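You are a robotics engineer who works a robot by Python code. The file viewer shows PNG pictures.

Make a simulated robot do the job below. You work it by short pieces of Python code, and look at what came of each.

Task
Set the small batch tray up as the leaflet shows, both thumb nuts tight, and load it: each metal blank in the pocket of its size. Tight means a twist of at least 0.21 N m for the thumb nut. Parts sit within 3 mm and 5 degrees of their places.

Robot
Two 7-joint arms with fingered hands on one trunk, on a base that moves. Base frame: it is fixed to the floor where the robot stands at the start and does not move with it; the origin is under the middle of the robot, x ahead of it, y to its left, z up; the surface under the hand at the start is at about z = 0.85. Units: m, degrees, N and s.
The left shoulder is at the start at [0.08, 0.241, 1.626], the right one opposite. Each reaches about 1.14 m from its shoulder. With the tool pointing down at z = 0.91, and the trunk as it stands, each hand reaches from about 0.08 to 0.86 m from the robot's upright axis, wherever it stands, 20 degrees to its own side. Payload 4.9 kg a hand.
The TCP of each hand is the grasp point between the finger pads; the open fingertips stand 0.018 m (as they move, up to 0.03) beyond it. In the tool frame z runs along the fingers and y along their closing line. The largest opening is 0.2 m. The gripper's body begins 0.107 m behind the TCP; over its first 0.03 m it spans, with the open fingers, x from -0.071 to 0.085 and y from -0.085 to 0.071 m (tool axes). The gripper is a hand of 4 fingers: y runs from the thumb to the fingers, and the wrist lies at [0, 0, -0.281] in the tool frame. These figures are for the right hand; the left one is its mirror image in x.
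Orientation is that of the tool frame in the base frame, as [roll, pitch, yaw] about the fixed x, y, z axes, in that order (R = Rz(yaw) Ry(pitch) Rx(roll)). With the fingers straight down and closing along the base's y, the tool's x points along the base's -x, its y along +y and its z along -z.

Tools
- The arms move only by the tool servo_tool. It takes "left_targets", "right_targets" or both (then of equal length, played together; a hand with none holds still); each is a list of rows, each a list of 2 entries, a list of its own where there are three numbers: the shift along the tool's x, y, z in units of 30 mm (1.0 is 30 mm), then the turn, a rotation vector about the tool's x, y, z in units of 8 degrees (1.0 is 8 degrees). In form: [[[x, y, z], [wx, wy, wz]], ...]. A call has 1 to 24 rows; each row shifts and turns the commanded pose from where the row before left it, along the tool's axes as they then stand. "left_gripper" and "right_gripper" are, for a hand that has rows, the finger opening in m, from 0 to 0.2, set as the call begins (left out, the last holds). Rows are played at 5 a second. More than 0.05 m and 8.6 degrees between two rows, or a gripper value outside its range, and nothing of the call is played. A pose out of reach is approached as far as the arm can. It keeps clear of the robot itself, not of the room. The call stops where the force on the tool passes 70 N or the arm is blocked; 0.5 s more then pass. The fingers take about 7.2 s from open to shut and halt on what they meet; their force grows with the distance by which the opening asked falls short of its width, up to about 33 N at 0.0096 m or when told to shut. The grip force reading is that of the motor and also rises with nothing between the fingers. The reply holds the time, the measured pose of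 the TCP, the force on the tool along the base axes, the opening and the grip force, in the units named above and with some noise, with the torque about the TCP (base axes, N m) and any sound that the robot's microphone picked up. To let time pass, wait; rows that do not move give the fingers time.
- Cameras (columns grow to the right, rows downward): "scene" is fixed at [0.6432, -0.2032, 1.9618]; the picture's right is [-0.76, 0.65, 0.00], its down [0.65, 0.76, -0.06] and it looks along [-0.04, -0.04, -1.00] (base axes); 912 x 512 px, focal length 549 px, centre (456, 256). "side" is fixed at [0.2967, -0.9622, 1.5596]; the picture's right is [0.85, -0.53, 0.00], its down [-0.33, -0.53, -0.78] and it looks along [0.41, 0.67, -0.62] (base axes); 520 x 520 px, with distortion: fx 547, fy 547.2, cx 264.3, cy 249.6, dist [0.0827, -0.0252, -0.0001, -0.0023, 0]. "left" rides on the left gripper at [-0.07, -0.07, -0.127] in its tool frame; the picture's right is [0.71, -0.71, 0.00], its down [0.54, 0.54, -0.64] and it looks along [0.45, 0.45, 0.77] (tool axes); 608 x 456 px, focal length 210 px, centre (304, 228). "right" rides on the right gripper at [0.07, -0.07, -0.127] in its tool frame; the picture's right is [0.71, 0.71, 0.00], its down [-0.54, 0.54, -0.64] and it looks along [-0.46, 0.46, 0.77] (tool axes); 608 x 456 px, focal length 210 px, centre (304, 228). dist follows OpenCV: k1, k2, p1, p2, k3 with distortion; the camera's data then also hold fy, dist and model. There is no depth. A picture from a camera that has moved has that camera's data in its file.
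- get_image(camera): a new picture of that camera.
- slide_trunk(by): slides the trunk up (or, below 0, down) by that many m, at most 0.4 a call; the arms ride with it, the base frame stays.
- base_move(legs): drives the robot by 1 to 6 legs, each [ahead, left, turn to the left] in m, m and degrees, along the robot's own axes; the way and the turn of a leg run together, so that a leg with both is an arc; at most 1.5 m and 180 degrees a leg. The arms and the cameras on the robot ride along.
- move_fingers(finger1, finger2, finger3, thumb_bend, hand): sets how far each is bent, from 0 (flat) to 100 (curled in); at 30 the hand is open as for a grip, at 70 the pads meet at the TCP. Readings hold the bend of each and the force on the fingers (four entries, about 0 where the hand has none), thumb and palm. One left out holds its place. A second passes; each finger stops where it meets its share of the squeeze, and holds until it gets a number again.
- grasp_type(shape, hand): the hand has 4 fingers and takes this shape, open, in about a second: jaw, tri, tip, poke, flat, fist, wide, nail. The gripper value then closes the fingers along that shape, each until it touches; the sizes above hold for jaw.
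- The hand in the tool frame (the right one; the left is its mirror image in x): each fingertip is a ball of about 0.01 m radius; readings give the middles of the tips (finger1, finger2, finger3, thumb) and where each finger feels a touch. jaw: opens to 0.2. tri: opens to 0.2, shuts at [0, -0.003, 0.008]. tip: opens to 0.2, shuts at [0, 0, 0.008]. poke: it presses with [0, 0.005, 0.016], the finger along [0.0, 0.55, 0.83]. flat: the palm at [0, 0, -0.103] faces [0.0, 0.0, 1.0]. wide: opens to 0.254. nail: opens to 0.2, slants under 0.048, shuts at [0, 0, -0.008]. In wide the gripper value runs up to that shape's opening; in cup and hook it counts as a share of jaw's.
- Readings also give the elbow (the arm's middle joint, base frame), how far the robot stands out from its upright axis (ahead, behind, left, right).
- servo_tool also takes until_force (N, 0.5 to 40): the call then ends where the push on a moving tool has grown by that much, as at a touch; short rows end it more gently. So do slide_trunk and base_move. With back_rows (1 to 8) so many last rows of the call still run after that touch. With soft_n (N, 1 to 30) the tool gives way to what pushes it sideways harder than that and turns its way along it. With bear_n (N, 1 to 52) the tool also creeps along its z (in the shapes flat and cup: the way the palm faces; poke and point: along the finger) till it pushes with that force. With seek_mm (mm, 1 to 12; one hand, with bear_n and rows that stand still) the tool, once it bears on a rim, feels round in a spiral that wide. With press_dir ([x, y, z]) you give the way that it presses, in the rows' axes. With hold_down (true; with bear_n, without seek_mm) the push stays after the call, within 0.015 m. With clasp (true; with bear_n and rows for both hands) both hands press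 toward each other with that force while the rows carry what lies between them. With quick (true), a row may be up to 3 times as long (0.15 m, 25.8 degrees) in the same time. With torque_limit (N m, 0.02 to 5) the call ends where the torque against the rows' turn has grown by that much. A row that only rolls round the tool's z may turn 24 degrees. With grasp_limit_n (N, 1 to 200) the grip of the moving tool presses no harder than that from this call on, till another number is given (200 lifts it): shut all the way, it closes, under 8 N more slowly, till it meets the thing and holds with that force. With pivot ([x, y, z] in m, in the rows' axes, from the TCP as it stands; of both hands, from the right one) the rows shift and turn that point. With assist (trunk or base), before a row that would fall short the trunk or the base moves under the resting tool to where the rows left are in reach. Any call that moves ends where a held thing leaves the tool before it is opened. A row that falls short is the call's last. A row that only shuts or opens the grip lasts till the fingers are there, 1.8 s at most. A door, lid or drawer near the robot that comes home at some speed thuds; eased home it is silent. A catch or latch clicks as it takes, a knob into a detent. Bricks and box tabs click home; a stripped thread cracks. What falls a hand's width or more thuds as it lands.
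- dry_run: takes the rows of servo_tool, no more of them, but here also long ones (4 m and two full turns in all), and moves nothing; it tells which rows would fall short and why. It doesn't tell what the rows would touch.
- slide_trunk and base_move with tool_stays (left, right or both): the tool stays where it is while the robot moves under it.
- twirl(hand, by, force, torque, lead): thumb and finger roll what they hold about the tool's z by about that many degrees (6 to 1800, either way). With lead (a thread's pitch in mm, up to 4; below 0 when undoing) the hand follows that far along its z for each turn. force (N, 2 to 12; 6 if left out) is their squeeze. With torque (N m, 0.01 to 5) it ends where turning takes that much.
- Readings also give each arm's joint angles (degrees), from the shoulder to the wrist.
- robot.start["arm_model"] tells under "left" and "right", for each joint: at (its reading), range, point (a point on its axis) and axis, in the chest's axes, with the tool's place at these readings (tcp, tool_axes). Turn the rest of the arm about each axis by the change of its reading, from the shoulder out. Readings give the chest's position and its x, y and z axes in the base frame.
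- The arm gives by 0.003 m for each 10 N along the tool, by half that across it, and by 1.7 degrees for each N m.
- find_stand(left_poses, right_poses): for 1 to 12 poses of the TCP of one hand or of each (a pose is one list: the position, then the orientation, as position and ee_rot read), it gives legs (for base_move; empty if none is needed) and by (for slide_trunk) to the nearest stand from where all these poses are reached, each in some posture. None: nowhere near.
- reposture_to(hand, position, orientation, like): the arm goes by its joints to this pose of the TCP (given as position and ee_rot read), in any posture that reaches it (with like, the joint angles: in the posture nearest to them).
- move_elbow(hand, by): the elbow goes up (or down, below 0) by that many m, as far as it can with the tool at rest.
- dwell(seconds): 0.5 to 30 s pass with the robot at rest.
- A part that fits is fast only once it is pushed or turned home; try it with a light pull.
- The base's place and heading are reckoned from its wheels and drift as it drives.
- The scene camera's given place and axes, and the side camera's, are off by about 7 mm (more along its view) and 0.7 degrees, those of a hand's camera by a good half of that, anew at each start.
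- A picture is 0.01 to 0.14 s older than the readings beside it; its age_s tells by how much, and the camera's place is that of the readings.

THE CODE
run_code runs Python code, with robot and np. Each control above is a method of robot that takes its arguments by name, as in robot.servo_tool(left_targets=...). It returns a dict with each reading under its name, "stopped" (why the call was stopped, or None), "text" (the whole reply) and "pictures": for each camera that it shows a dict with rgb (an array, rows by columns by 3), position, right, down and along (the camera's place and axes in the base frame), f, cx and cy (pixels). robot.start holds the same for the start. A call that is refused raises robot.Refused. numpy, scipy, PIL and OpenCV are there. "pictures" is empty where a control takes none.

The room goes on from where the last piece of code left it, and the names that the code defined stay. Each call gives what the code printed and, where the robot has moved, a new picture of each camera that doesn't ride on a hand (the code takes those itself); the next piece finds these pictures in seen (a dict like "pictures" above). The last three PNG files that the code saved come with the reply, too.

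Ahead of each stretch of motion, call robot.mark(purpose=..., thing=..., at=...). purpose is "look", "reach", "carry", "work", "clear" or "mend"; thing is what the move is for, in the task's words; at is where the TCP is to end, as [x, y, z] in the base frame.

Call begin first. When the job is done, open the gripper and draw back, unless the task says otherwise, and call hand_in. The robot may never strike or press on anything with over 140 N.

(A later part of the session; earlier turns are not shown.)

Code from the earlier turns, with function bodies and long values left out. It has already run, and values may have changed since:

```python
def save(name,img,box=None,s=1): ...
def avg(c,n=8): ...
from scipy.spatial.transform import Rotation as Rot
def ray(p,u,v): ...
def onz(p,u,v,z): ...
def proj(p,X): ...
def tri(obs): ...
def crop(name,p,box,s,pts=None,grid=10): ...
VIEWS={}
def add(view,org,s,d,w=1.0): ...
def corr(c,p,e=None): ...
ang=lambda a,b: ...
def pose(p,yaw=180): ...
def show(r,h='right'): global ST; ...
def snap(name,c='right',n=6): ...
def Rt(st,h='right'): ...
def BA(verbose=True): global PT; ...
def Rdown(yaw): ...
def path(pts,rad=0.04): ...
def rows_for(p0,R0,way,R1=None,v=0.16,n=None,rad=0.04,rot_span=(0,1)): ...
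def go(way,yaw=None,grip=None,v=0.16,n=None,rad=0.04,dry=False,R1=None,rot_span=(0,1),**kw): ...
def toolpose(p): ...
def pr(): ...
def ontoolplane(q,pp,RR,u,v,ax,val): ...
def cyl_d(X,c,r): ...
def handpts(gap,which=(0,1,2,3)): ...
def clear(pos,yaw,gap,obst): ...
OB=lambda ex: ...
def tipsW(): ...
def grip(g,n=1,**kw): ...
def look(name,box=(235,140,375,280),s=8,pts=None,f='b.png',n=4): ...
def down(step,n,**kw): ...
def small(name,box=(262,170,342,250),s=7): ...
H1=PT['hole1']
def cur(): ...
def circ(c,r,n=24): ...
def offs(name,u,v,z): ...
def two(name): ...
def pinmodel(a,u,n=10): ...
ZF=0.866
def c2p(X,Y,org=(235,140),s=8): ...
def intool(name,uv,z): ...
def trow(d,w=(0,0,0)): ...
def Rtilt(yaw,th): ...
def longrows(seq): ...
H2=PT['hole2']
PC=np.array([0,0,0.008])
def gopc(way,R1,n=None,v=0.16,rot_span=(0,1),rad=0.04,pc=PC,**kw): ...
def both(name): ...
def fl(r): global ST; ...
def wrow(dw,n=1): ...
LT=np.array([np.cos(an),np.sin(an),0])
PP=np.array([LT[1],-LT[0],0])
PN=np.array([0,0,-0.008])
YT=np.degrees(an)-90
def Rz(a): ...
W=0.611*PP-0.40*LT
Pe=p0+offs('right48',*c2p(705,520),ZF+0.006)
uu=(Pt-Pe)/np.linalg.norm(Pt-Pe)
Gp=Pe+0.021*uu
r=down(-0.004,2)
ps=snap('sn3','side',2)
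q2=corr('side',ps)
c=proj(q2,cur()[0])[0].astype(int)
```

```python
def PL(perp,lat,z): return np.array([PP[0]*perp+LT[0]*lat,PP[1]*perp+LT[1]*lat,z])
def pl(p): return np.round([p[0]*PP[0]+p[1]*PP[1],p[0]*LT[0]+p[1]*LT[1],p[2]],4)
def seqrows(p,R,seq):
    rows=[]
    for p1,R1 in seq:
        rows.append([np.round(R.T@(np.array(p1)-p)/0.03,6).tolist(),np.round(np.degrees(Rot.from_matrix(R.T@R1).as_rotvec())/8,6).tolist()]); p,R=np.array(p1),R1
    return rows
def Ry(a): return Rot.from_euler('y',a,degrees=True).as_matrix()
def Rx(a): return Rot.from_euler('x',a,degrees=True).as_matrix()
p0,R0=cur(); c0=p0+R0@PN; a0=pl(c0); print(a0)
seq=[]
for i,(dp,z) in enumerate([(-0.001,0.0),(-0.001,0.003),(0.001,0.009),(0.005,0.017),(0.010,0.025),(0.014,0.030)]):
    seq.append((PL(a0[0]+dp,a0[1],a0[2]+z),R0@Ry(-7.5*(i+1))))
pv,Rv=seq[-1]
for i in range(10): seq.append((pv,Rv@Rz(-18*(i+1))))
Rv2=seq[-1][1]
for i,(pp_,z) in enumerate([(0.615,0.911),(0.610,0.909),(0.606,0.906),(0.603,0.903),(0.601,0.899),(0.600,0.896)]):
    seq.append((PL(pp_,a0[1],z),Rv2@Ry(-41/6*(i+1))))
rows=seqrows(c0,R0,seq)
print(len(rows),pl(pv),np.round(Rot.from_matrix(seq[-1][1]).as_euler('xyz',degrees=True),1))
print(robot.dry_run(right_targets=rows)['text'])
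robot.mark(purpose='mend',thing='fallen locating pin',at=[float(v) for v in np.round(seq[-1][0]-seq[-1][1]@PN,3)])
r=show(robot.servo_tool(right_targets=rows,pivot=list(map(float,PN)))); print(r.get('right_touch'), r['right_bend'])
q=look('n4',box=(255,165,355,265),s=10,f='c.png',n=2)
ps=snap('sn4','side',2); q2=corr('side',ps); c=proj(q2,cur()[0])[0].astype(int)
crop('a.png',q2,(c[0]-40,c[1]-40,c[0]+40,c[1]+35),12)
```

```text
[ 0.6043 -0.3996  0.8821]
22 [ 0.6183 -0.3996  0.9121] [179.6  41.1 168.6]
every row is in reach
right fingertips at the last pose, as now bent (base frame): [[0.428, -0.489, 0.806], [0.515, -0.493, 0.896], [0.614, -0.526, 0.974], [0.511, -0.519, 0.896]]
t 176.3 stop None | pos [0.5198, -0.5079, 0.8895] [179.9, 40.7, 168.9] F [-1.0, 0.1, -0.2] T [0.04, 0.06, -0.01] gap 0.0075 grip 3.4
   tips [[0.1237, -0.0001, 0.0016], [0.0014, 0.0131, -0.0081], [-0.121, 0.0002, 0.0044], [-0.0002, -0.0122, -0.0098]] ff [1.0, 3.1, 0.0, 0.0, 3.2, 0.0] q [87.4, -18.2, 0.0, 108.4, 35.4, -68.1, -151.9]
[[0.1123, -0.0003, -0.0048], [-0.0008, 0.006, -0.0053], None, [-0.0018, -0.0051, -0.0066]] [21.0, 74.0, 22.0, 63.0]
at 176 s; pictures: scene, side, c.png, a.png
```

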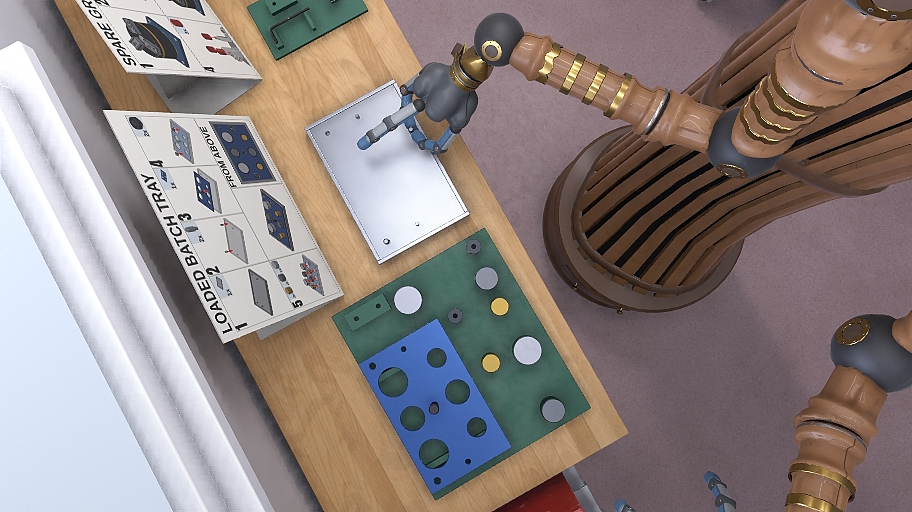

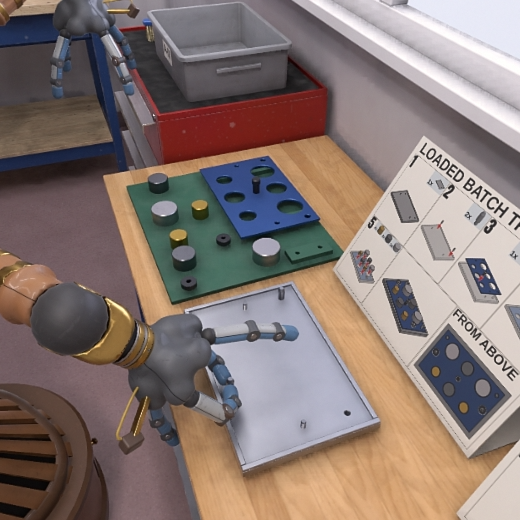

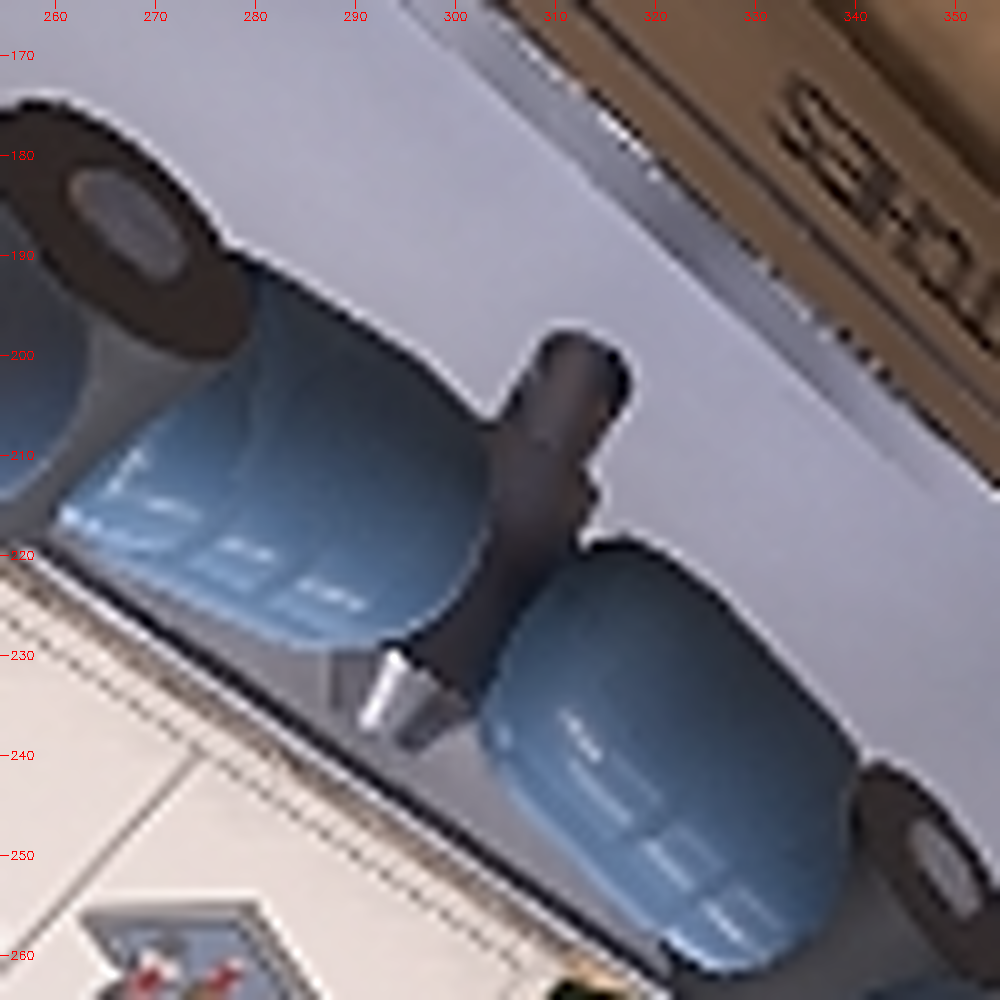

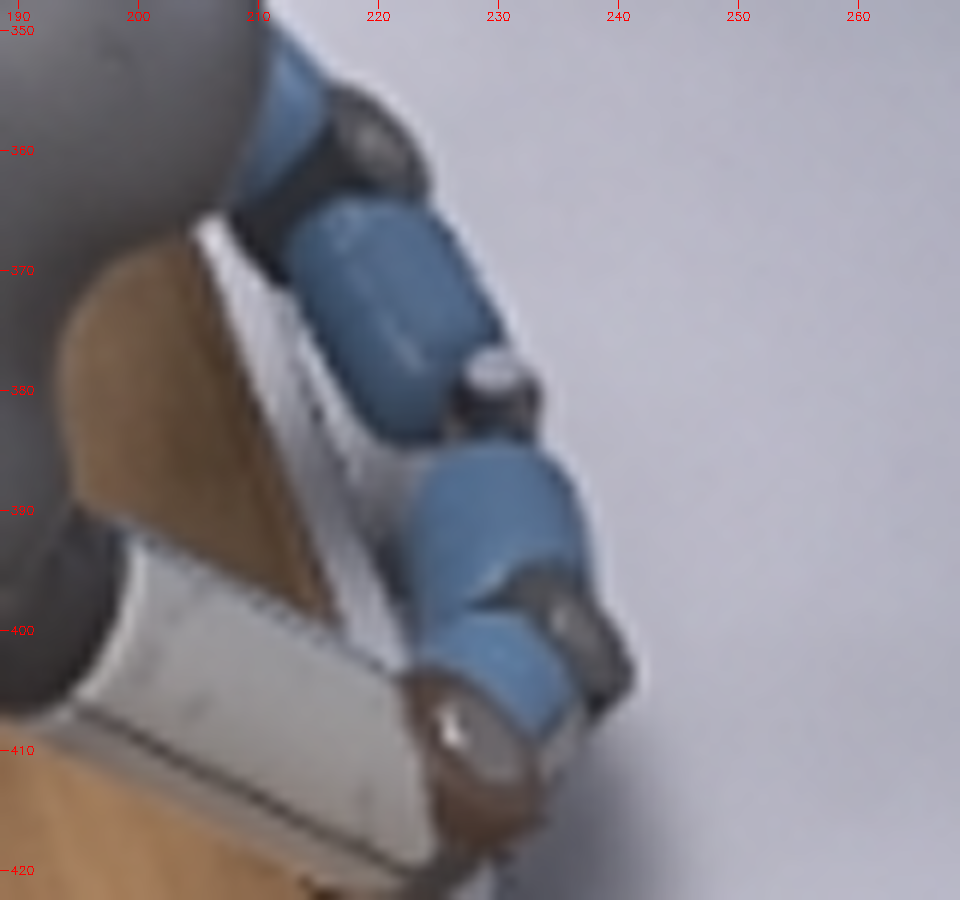

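```python
pA=VIEWS['n1b'][1]; qA=corr('right',pA); tp,tR=toolpose(pA)
e1=onz(qA,255+59.0,165+36.0,ZF+0.006); e2=onz(qA,255+37.5,165+71.0,ZF+0.006)
print(e1,e2,np.linalg.norm(e1-e2),np.degrees(np.arctan2(*(e1-e2)[1::-1])))
e1t=tR.T@(e1-tp); e2t=tR.T@(e2-tp); dt=(e1t-e2t)/np.linalg.norm(e1t-e2t); print(e1t,e2t,dt)
p,R=cur(); print('now',pl(p+R@e1t),pl(p+R@e2t),pl(R@dt))
ps=VIEWS['sn4'][1]; q2=corr('side',ps); c=proj(q2,p)[0].astype(int)
crop('a.png',q2,(c[0]-25,c[1]-25,c[0]+25,c[1]+25),18,pts=proj(q2,np.array([p+R@e1t,p+R@e2t,*tipsW()])))
from PIL import Image
ims=[np.array(crop(None,VIEWS[k][1],(280,190,325,245),10)) for k in ('n1b','n3','n4')]
Image.fromarray(np.hstack(ims)).save('b.png')
```

```text
[ 0.5398 -0.5122  0.872 ] [ 0.5091 -0.5059  0.872 ] 0.03129383919997462 -11.535357900030473
[0.0124 0.0005 0.0099] [-0.0096  0.0003 -0.0124] [0.7033 0.0073 0.7108]
now [ 0.6032 -0.3998  0.8735] [ 0.6054 -0.4     0.9047] [-0.0692  0.0088 -0.9976]
at 176 s; pictures: a.png, b.png
```

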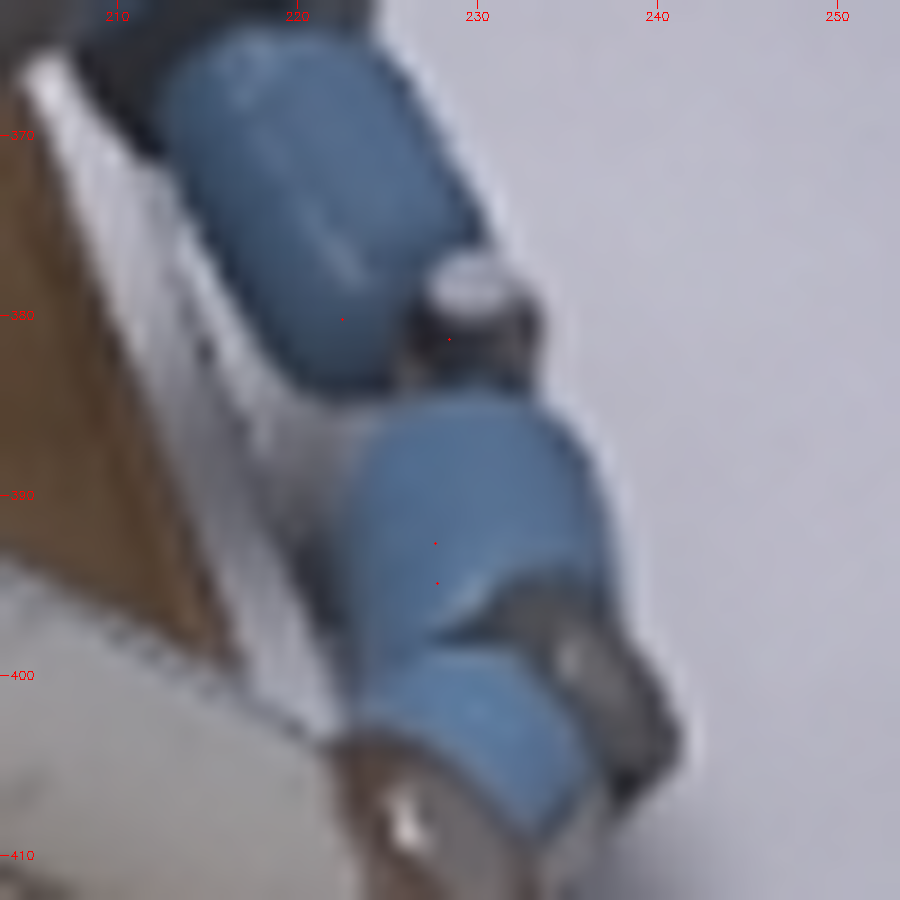

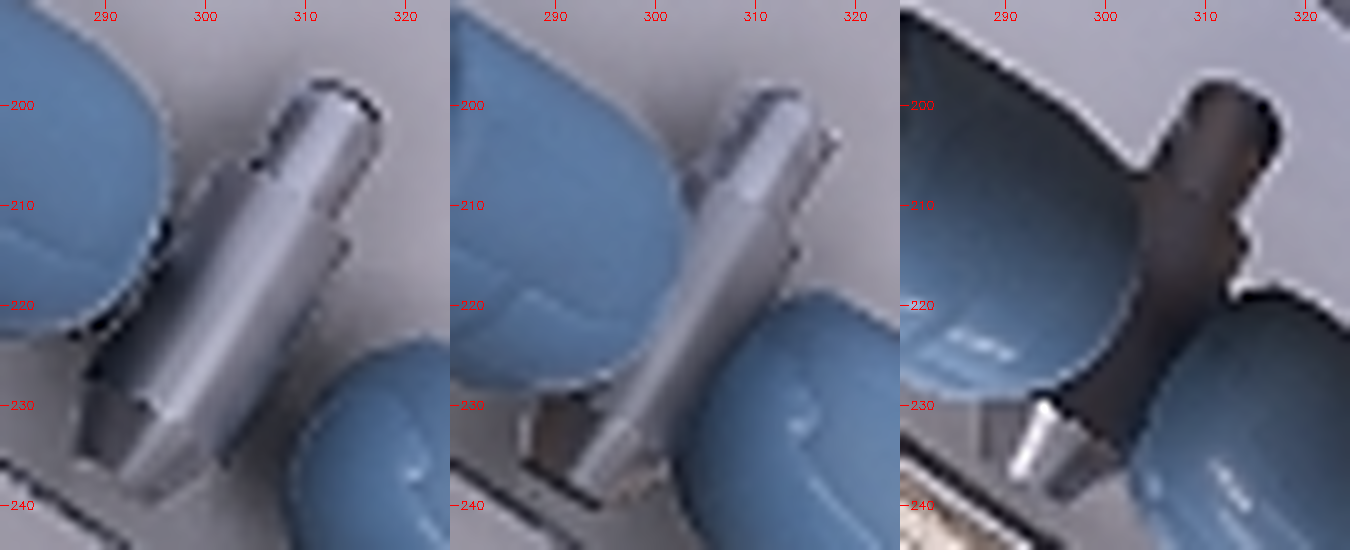

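```python
p,R=cur()
d=R@dt; ax=np.cross(d,[0,0,-1.]); Rn=Rot.from_rotvec(ax/np.linalg.norm(ax)*np.arcsin(np.linalg.norm(ax))).as_matrix()@R
print(Rot.from_matrix(Rn).as_euler('xyz',degrees=True))
robot.mark(purpose='mend',thing='fallen locating pin',at=[0.516,-0.507,0.882])
r=gopc([PL(0.6020,-0.3998,0.8690)],Rn,n=3,pc=e1t); print(r.get('right_touch'), r['right_bend'])
r=down(0.001,6,until_force=1.2); print(r.get('right_touch'), r['right_bend'])
q=look('n5',box=(255,165,355,265),s=10,f='c.png',n=2)
p,R=cur(); print('now',pl(p+R@e1t),pl(p+R@e2t),pl(R@dt))
ps=snap('sn5','side',2); q2=corr('side',ps); c=proj(q2,p)[0].astype(int)
crop('a.png',q2,(c[0]-25,c[1]-25,c[0]+25,c[1]+25),18,pts=proj(q2,np.array([p+R@e1t,p+R@e2t,*tipsW()])))
```

```text
[-179.415    44.696   169.3476]
t 177.4 stop None | pos [0.5176, -0.5067, 0.8847] [-179.6, 45.0, 169.3] F [0.7, -0.6, -0.1] T [-0.02, 0.01, -0.02] gap 0.0069 grip 3.2
   tips [[0.1298, -0.0004, -0.0011], [0.0014, 0.0131, -0.0081], [-0.131, 0.0002, -0.0023], [0.0, -0.0131, -0.0081]] ff [0.0, 2.4, 0.0, 0.0, 2.2, 0.1] q [87.7, -19.3, 1.5, 106.5, 41.3, -64.8, -157.3]
[None, [-0.0013, 0.0055, -0.0064], None, [-0.0011, -0.0044, -0.0058]] [16.0, 74.0, 16.0, 63.0]
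t 178.9 stop stopped in row 5 (right hand): the force on the tool changed by as much as was asked; the commanded pose now lies on the row's line, as far along as the tool got | pos [0.5168, -0.5067, 0.8821] [-179.6, 45.0, 169.3] F [-0.3, 0.7, 1.0] T [0.01, 0.02, 0.01] gap 0.007 grip 3.2
   tips [[0.1298, -0.0004, -0.0011], [-0.0002, 0.0132, -0.0079], [-0.131, 0.0002, -0.0023], [-0.0006, -0.0129, -0.0086]] ff [0.0, 2.4, 0.0, 0.0, 2.5, 0.1] q [87.5, -19.2, 1.7, 106.2, 41.4, -64.6, -157.5]
[None, [-0.0023, 0.0056, -0.0059], None, [-0.0016, -0.0049, -0.0062]] [16.0, 74.0, 16.0, 63.0]
now [ 0.6024 -0.3994  0.8664] [ 0.6022 -0.3995  0.8977] [ 0.0048  0.002  -1.    ]
at 179 s; pictures: scene, side, c.png, a.png
```

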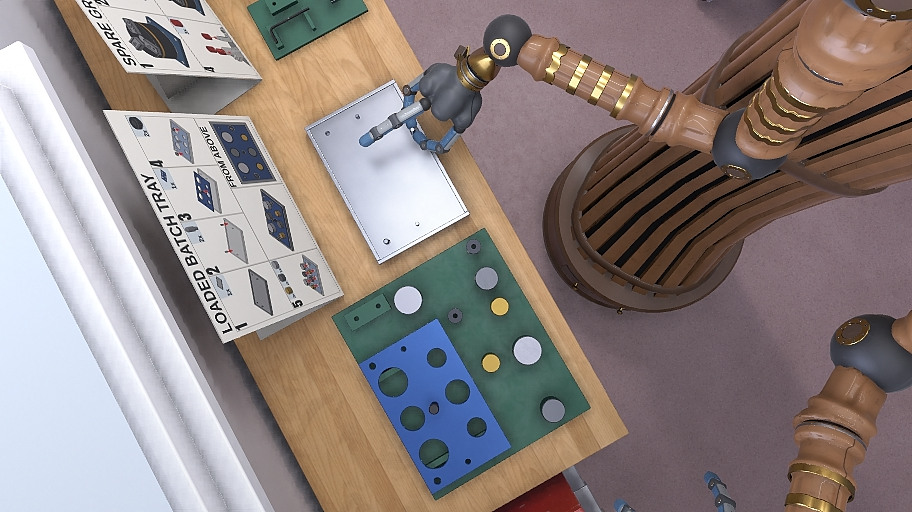

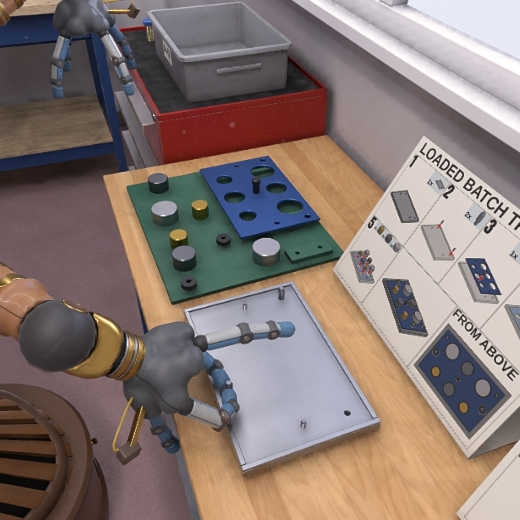

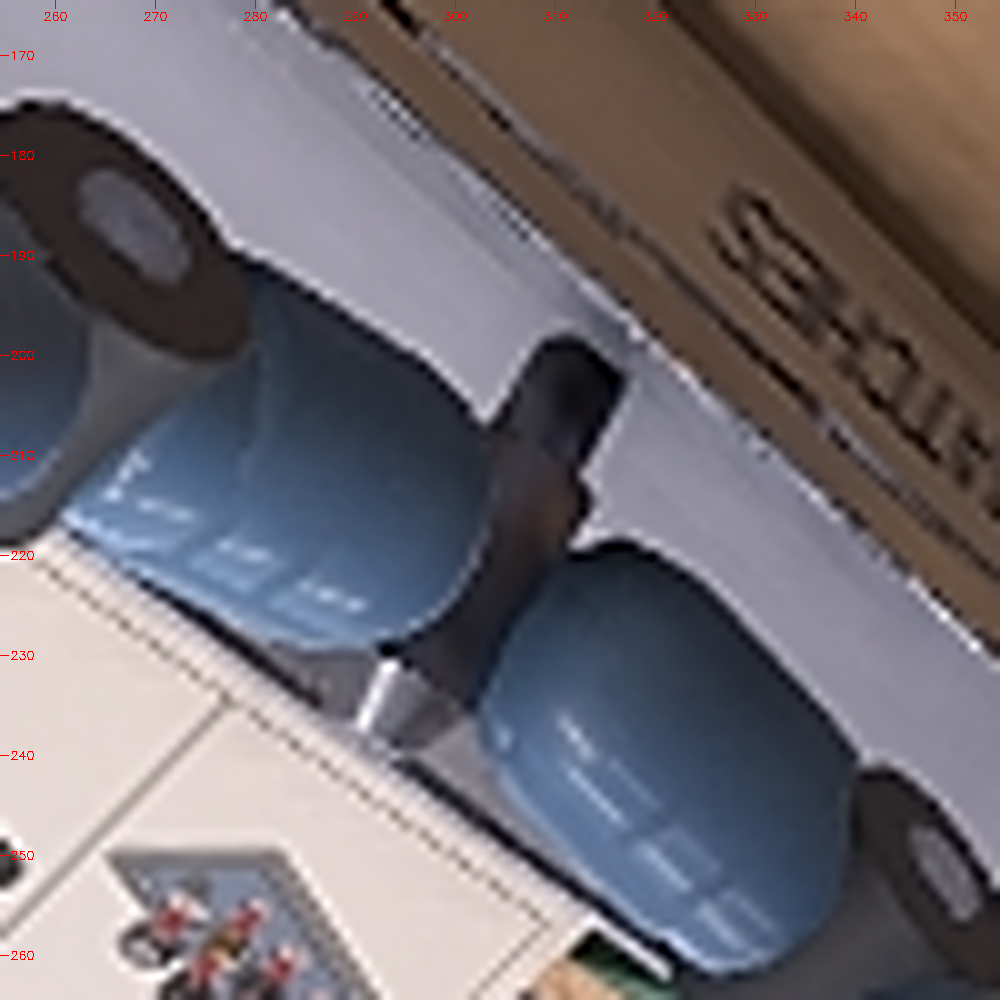

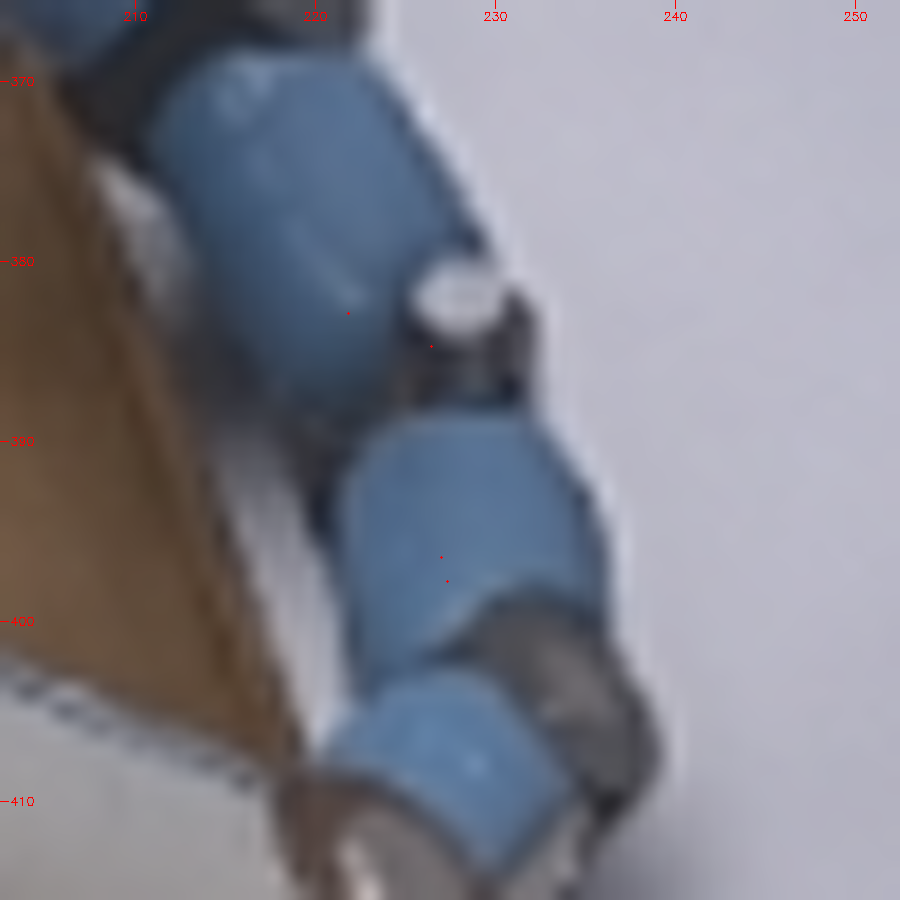

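```python
r=grip(0.028,n=1); print(r.get('right_touch'), r['right_bend'])
q=look('n6',box=(255,165,355,265),s=10,f='c.png',n=3)
p,R=cur()
ps=snap('sn6','side',3); q2=corr('side',ps); c=proj(q2,p)[0].astype(int)
crop('a.png',q2,(c[0]-25,c[1]-25,c[0]+25,c[1]+25),18,pts=proj(q2,np.array([p+R@e1t,p+R@e2t,*tipsW()])))
```

```text
t 180.4 stop None | pos [0.5169, -0.5066, 0.882] [-179.6, 45.0, 169.3] F [0.4, -0.2, 0.2] T [0.04, 0.01, 0.03] gap 0.0285 grip 0.1
   tips [[0.1443, 0.0008, -0.012], [-0.0002, 0.0242, -0.007], [-0.1452, -0.0001, -0.0122], [-0.0004, -0.0241, -0.008]] ff [0.1, 0.0, 0.1, 0.0, 0.0, 0.0] q [87.5, -19.2, 1.6, 106.2, 41.4, -64.6, -157.5]
None [0.0, 70.0, 0.0, 59.0]
at 180 s; pictures: scene, side, c.png, a.png
```

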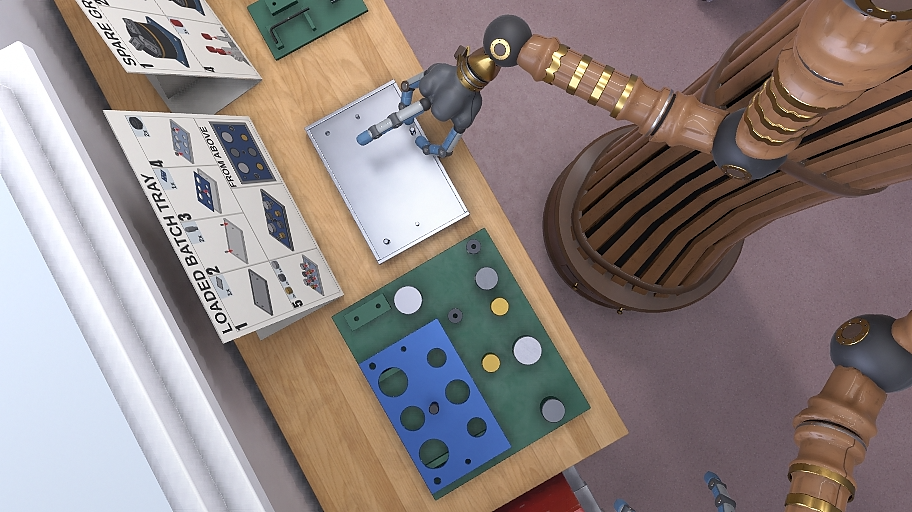

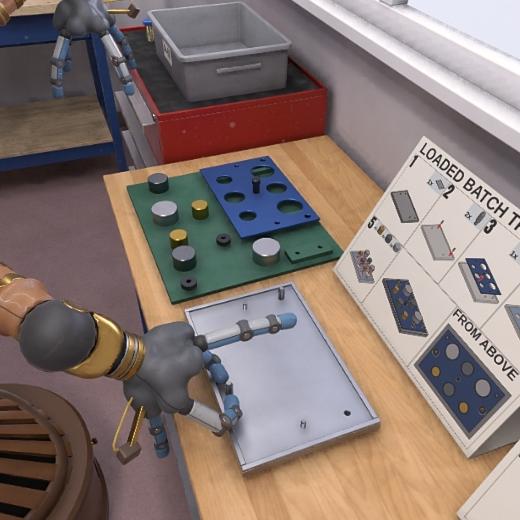

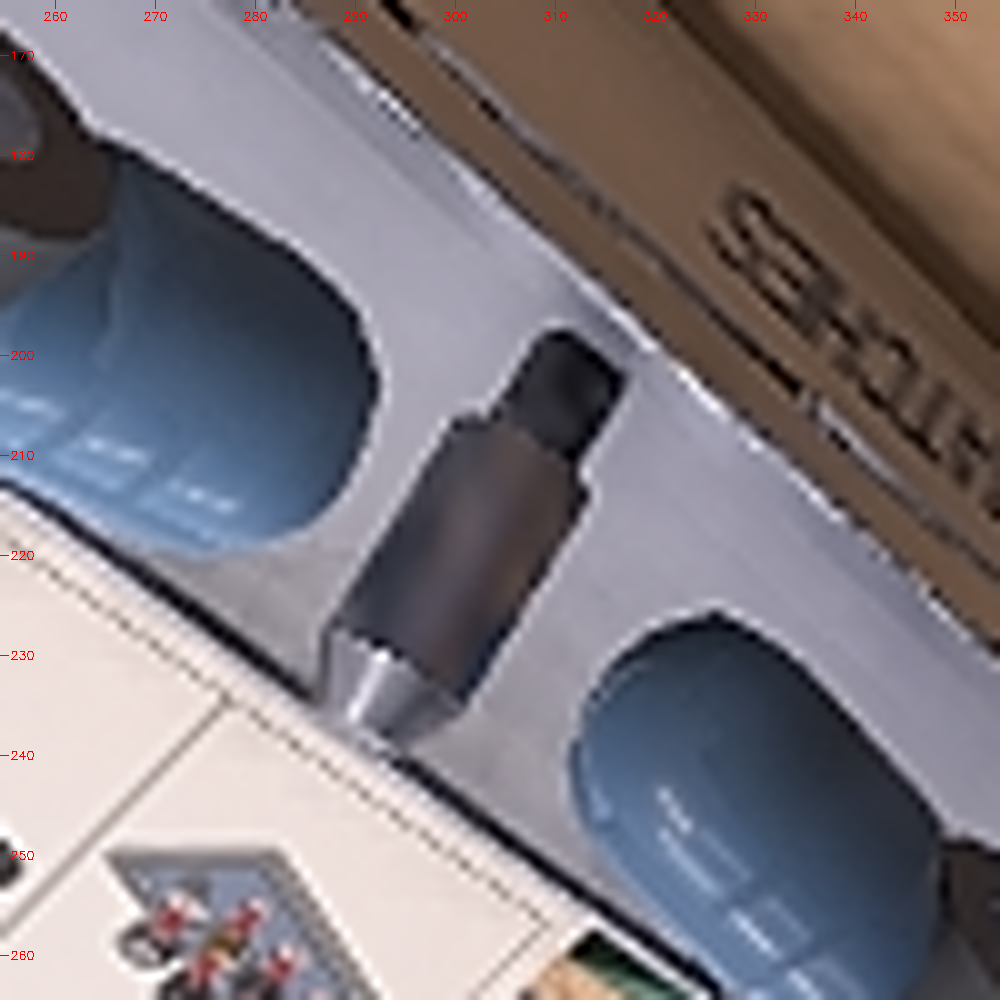

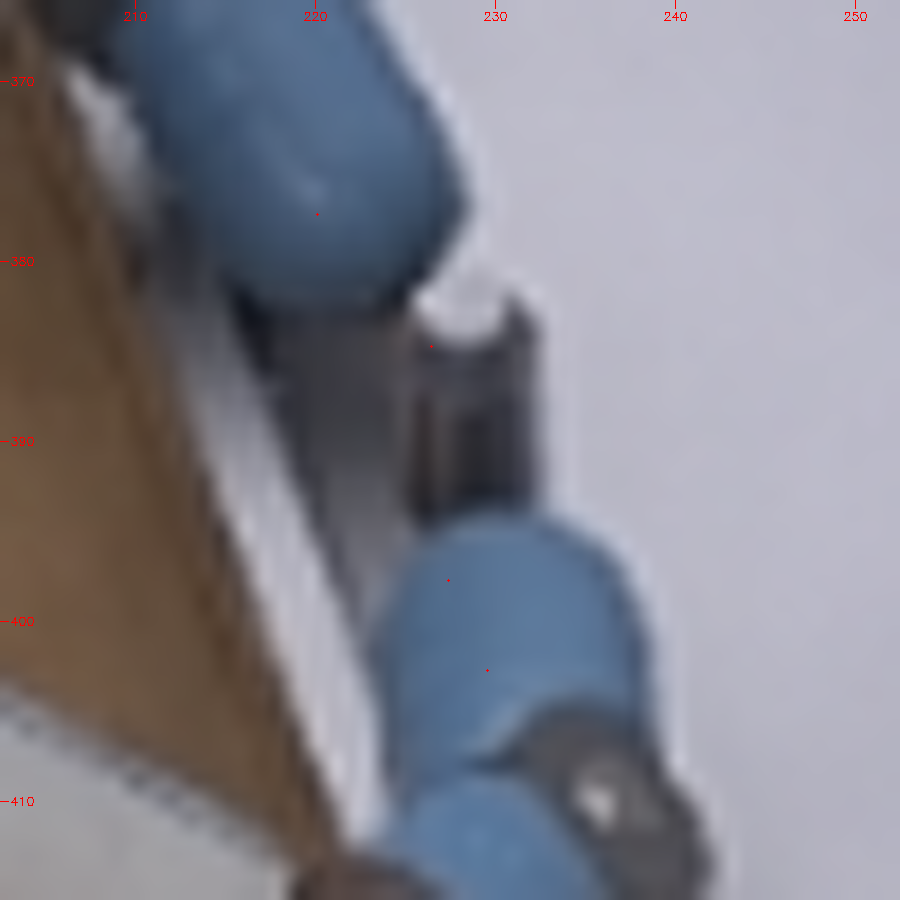

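```python
p,R=cur(); pinS=p+R@e1t; print(pinS)
robot.mark(purpose='mend',thing='fallen locating pin, now upright',at=[0.516,-0.506,0.896])
r=gopc([np.array([pinS[0],pinS[1],0.934])],Rdown(169),n=8,pc=PN)
r=show(robot.grasp_type(shape='jaw',hand='right'))
r=go([np.array([pinS[0],pinS[1],0.912])],yaw=150,grip=0.03,n=24)
if r['right_finger_gap']>0.034: r=grip(0.03)
q=look('n7',box=(255,165,355,265),s=10,f='c.png',n=4)
p,R=cur()
ps=snap('sn7','side',3); q2=corr('side',ps); c=proj(q2,p)[0].astype(int)
crop('a.png',q2,(c[0]-35,c[1]-25,c[0]+35,c[1]+45),14,pts=proj(q2,np.array([*tipsW()])))
```

```text
[ 0.5158 -0.5063  0.8663]
t 182.5 stop None | pos [0.5143, -0.5058, 0.9274] [-180.0, 0.1, 169.0] F [0.0, -0.7, -0.7] T [-0.02, -0.03, 0.03] gap 0.0285 grip 0.1
   tips [[0.1441, -0.0005, -0.0107], [-0.0002, 0.0242, -0.007], [-0.1455, -0.0007, -0.013], [-0.0004, -0.0241, -0.008]] ff [0.1, 0.0, 0.0, 0.0, 0.0, 0.0] q [76.4, -1.4, -8.3, 107.7, 0.1, -106.1, -125.7]
t 183.4 stop None | pos [0.5144, -0.506, 0.9273] [179.9, 0.1, 169.1] F [-0.3, -0.5, -0.4] T [-0.02, 0.02, 0.0] gap 0.1908 grip 0.1
   tips [[0.1107, 0.0003, 0.0079], [-0.0003, 0.1068, 0.0084], [-0.1104, -0.0005, 0.0074], [-0.0003, -0.1085, 0.0085]] ff [0.0, 0.0, 0.1, 0.0, 0.0, 0.0] q [76.5, -1.3, -8.3, 107.6, 0.1, -106.0, -125.8]
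t 188.5 stop None | pos [0.516, -0.5051, 0.911] [-179.8, -0.3, 150.1] F [0.2, -0.5, 0.0] T [-0.01, 0.0, -0.04] gap 0.0292 grip 0.1
   tips [[0.0241, 0.0006, 0.0078], [0.0, 0.0251, 0.0077], [-0.0253, 0.0006, 0.0076], [0.0003, -0.0247, 0.0078]] ff [0.0, 0.0, 0.0, 0.0, 0.0, 0.1] q [75.8, -1.4, -8.0, 105.7, -0.3, -104.2, -106.6]
at 189 s; pictures: scene, side, c.png, a.png
```

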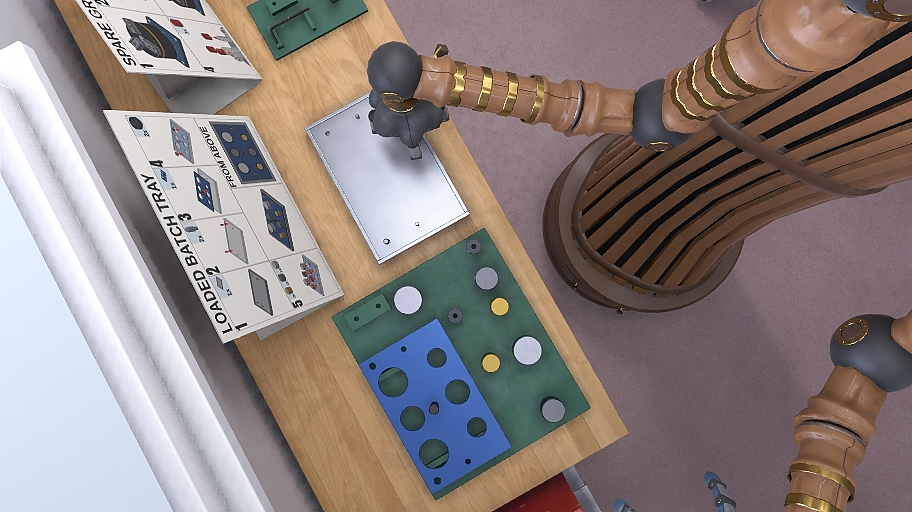

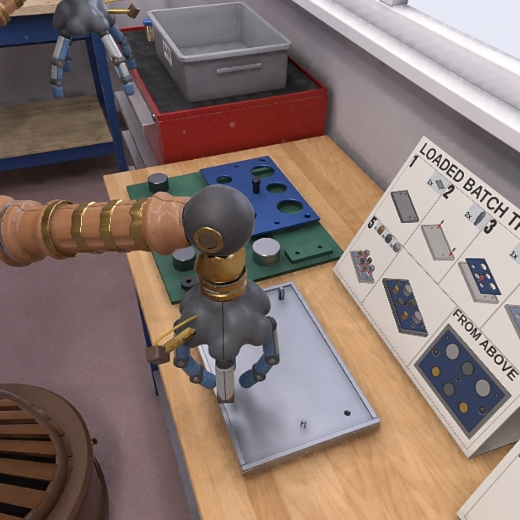

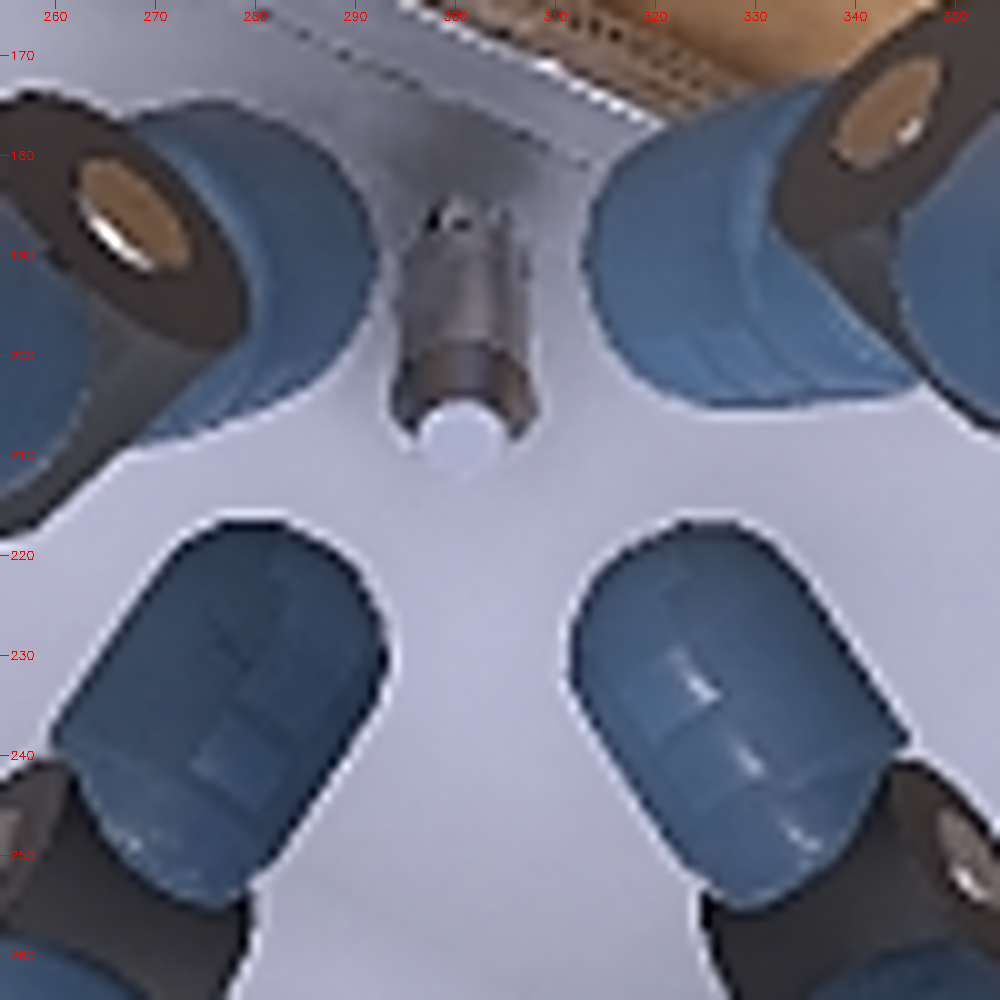

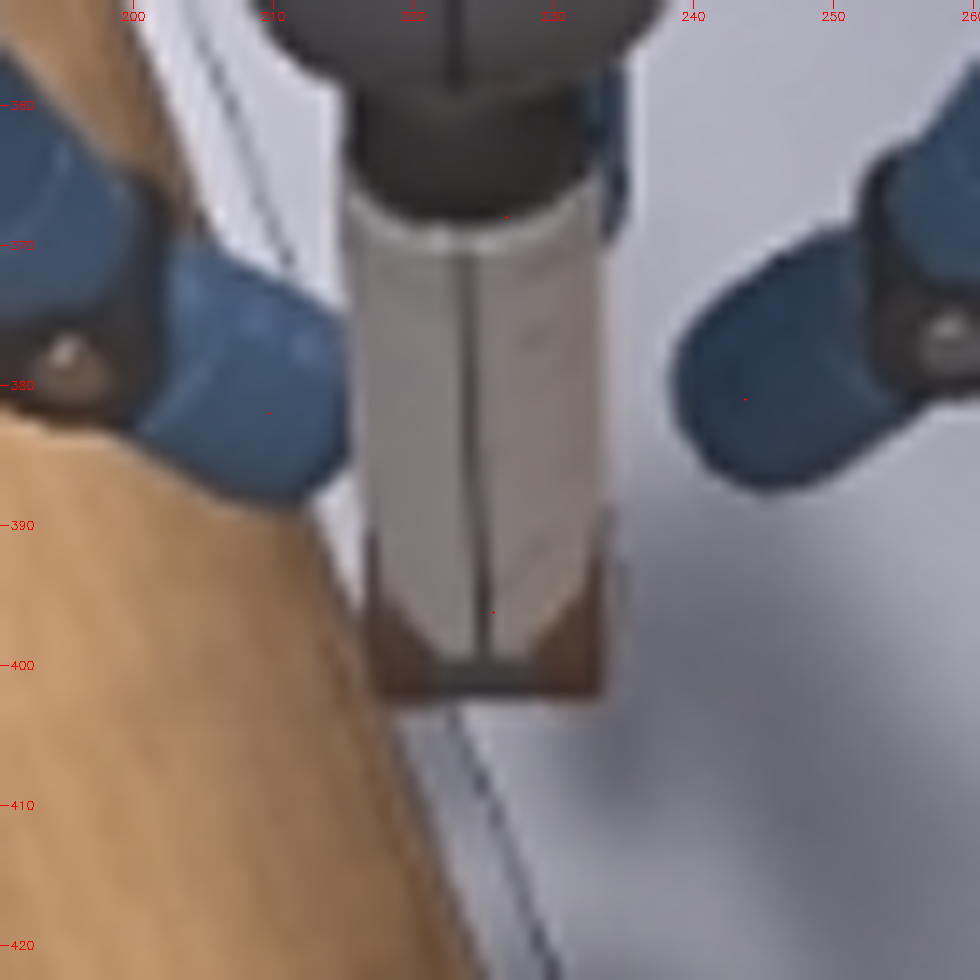

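```python
o=offs('n7',300.8,208.5,0.900); print(o, cur()[0])
p,R=cur()
r=show(robot.servo_tool(right_targets=wrow([o[0],o[1],0.8962-p[2]],4),right_gripper=0.022))
q=look('n8',box=(255,165,355,265),s=10,f='c.png',n=4)
p,R=cur(); 
crop('c.png',q,(255,165,355,265),10,pts=proj(q,pinmodel(np.r_[toolpose(VIEWS['n8'][1])[0][:2],0.866],[0,0,1.])))
print([k for k in VIEWS][:60])
```

```text
[ 0.     -0.0009 -0.0119] [ 0.5159 -0.506   0.9115]
t 189.7 stop None | pos [0.5171, -0.5078, 0.8964] [-179.8, -0.3, 150.2] F [0.4, 0.3, -0.5] T [0.0, -0.02, 0.0] gap 0.0275 grip 5.0
   tips [[0.0147, -0.0003, 0.0046], [-0.0001, 0.0173, 0.0057], [-0.016, 0.0004, 0.0044], [-0.0001, -0.019, 0.004]] ff [0.1, 0.0, 0.1, 0.0, 0.0, 0.1] q [75.7, -1.5, -7.7, 103.6, -0.3, -102.2, -106.8]
['scene0', 'side0', 'left0', 'right0', 'right1', 'side1', 'scene1', 'right2', 'side2', 'right3', 'side3', 'right4', 'right5', 'side5', 'right6', 'side6', 'scene6', 'right7', 'right8', 'right9', 't1', 't2', 'right10', 'right11', 't3', 't4', 't5', 'side12', 'scene12', 'right12', 'sright13', 'right13', 'sright14', 'right14', 'right15', 'right16', 'right17', 'right18', 'right19', 'right20', 'right21', 'right22', 'sright23', 'right23', 'scene23', 'right24', 'right25', 'scene25', 'right26', 'scene26', 'right27', 'scene27', 't6', 'right28', 'right29', 'right30', 'right31', 'scene31', 'right32', 'right33']
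at 190 s; pictures: scene, side, c.png
```

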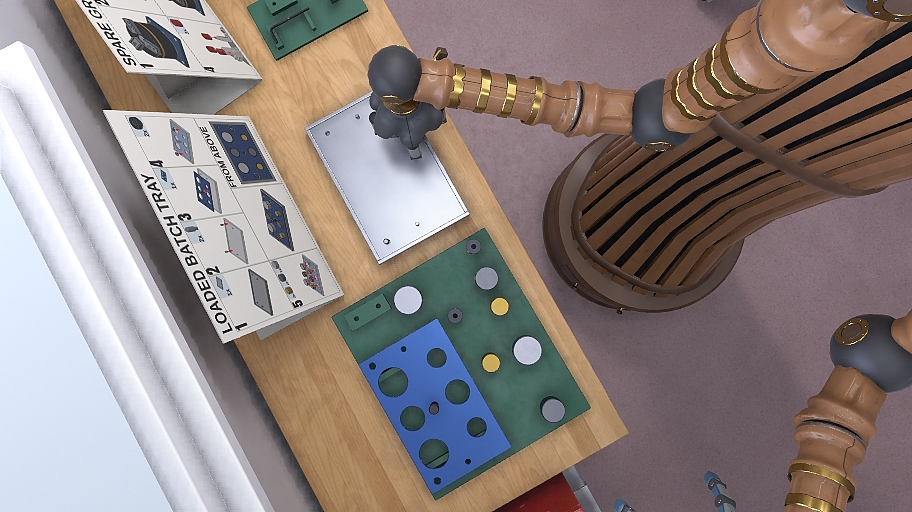

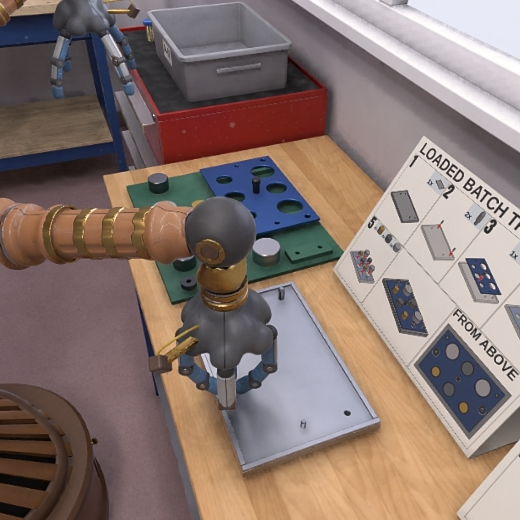

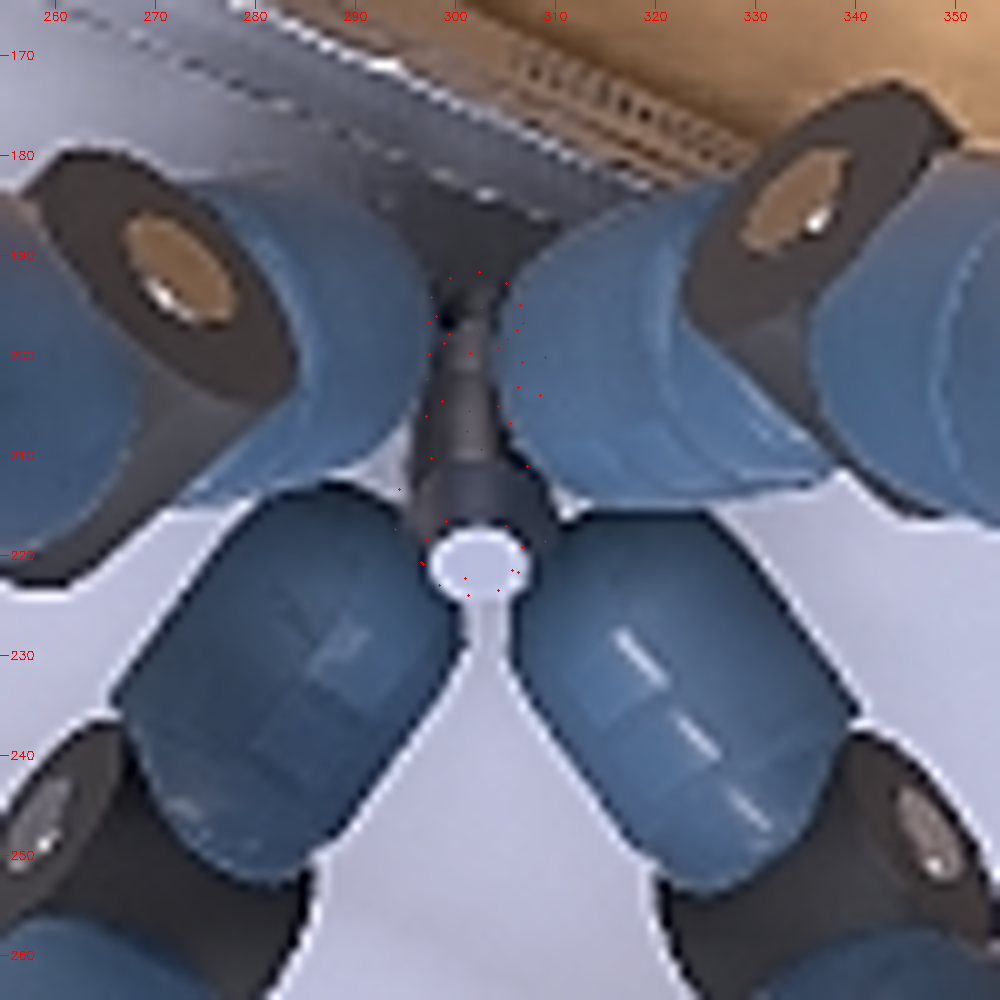

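```python
r=grip(0.0,n=1,grasp_limit_n=7); print(r.get('right_touch'))
if min(np.array(r['right_finger forces'])[[0,1,2,4]])<0.8:
    r=grip(0.0,n=3,grasp_limit_n=7); print(r.get('right_touch'))
a=small('n9',box=(270,185,340,255),s=7)
ims=[a]
if min(np.array(r['right_finger forces'])[[0,1,2,4]])>=0.5:
    robot.mark(purpose='carry',thing='locating pin',at=[0.65,-0.62,0.886])
    r=down(-0.004,3); print(r.get('right_touch'))
    ims.append(small('n10',box=(270,185,340,255),s=7))
Image.fromarray(np.hstack(ims)).save('b.png')
```

```text
t 191.2 stop None | pos [0.5171, -0.5078, 0.8965] [-179.8, -0.3, 150.2] F [-0.5, 0.1, -0.1] T [-0.03, 0.04, 0.03] gap 0.0086 grip 6.7
   tips [[0.0135, -0.0001, 0.0075], [0.0001, 0.0133, 0.0081], [-0.0127, 0.0, 0.0078], [-0.0005, -0.013, 0.0082]] ff [6.7, 6.0, 6.4, 0.0, 5.7, 0.1] q [75.7, -1.5, -7.7, 103.7, -0.3, -102.2, -106.7]
[[0.0066, 0.0002, 0.0076], [0.0004, 0.0057, 0.0079], [-0.006, -0.0004, 0.0081], [-0.0004, -0.0061, 0.0073]]
t 192.3 stop None | pos [0.5169, -0.5064, 0.9083] [-179.8, -0.3, 150.2] F [-0.1, -0.6, -0.1] T [-0.01, 0.0, 0.02] gap 0.0085 grip 6.8
   tips [[0.0135, -0.0001, 0.0075], [0.0001, 0.0133, 0.0081], [-0.0127, 0.0, 0.0078], [-0.0005, -0.013, 0.0082]] ff [6.7, 5.9, 6.5, 0.0, 5.6, 0.0] q [75.5, -1.4, -7.6, 105.1, -0.3, -103.7, -106.6]
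[[0.0058, -0.0003, 0.0085], [0.0002, 0.0063, 0.0082], [-0.0069, 0.0003, 0.0078], [-0.0001, -0.0063, 0.0081]]
at 192 s; pictures: scene, side, b.png
```

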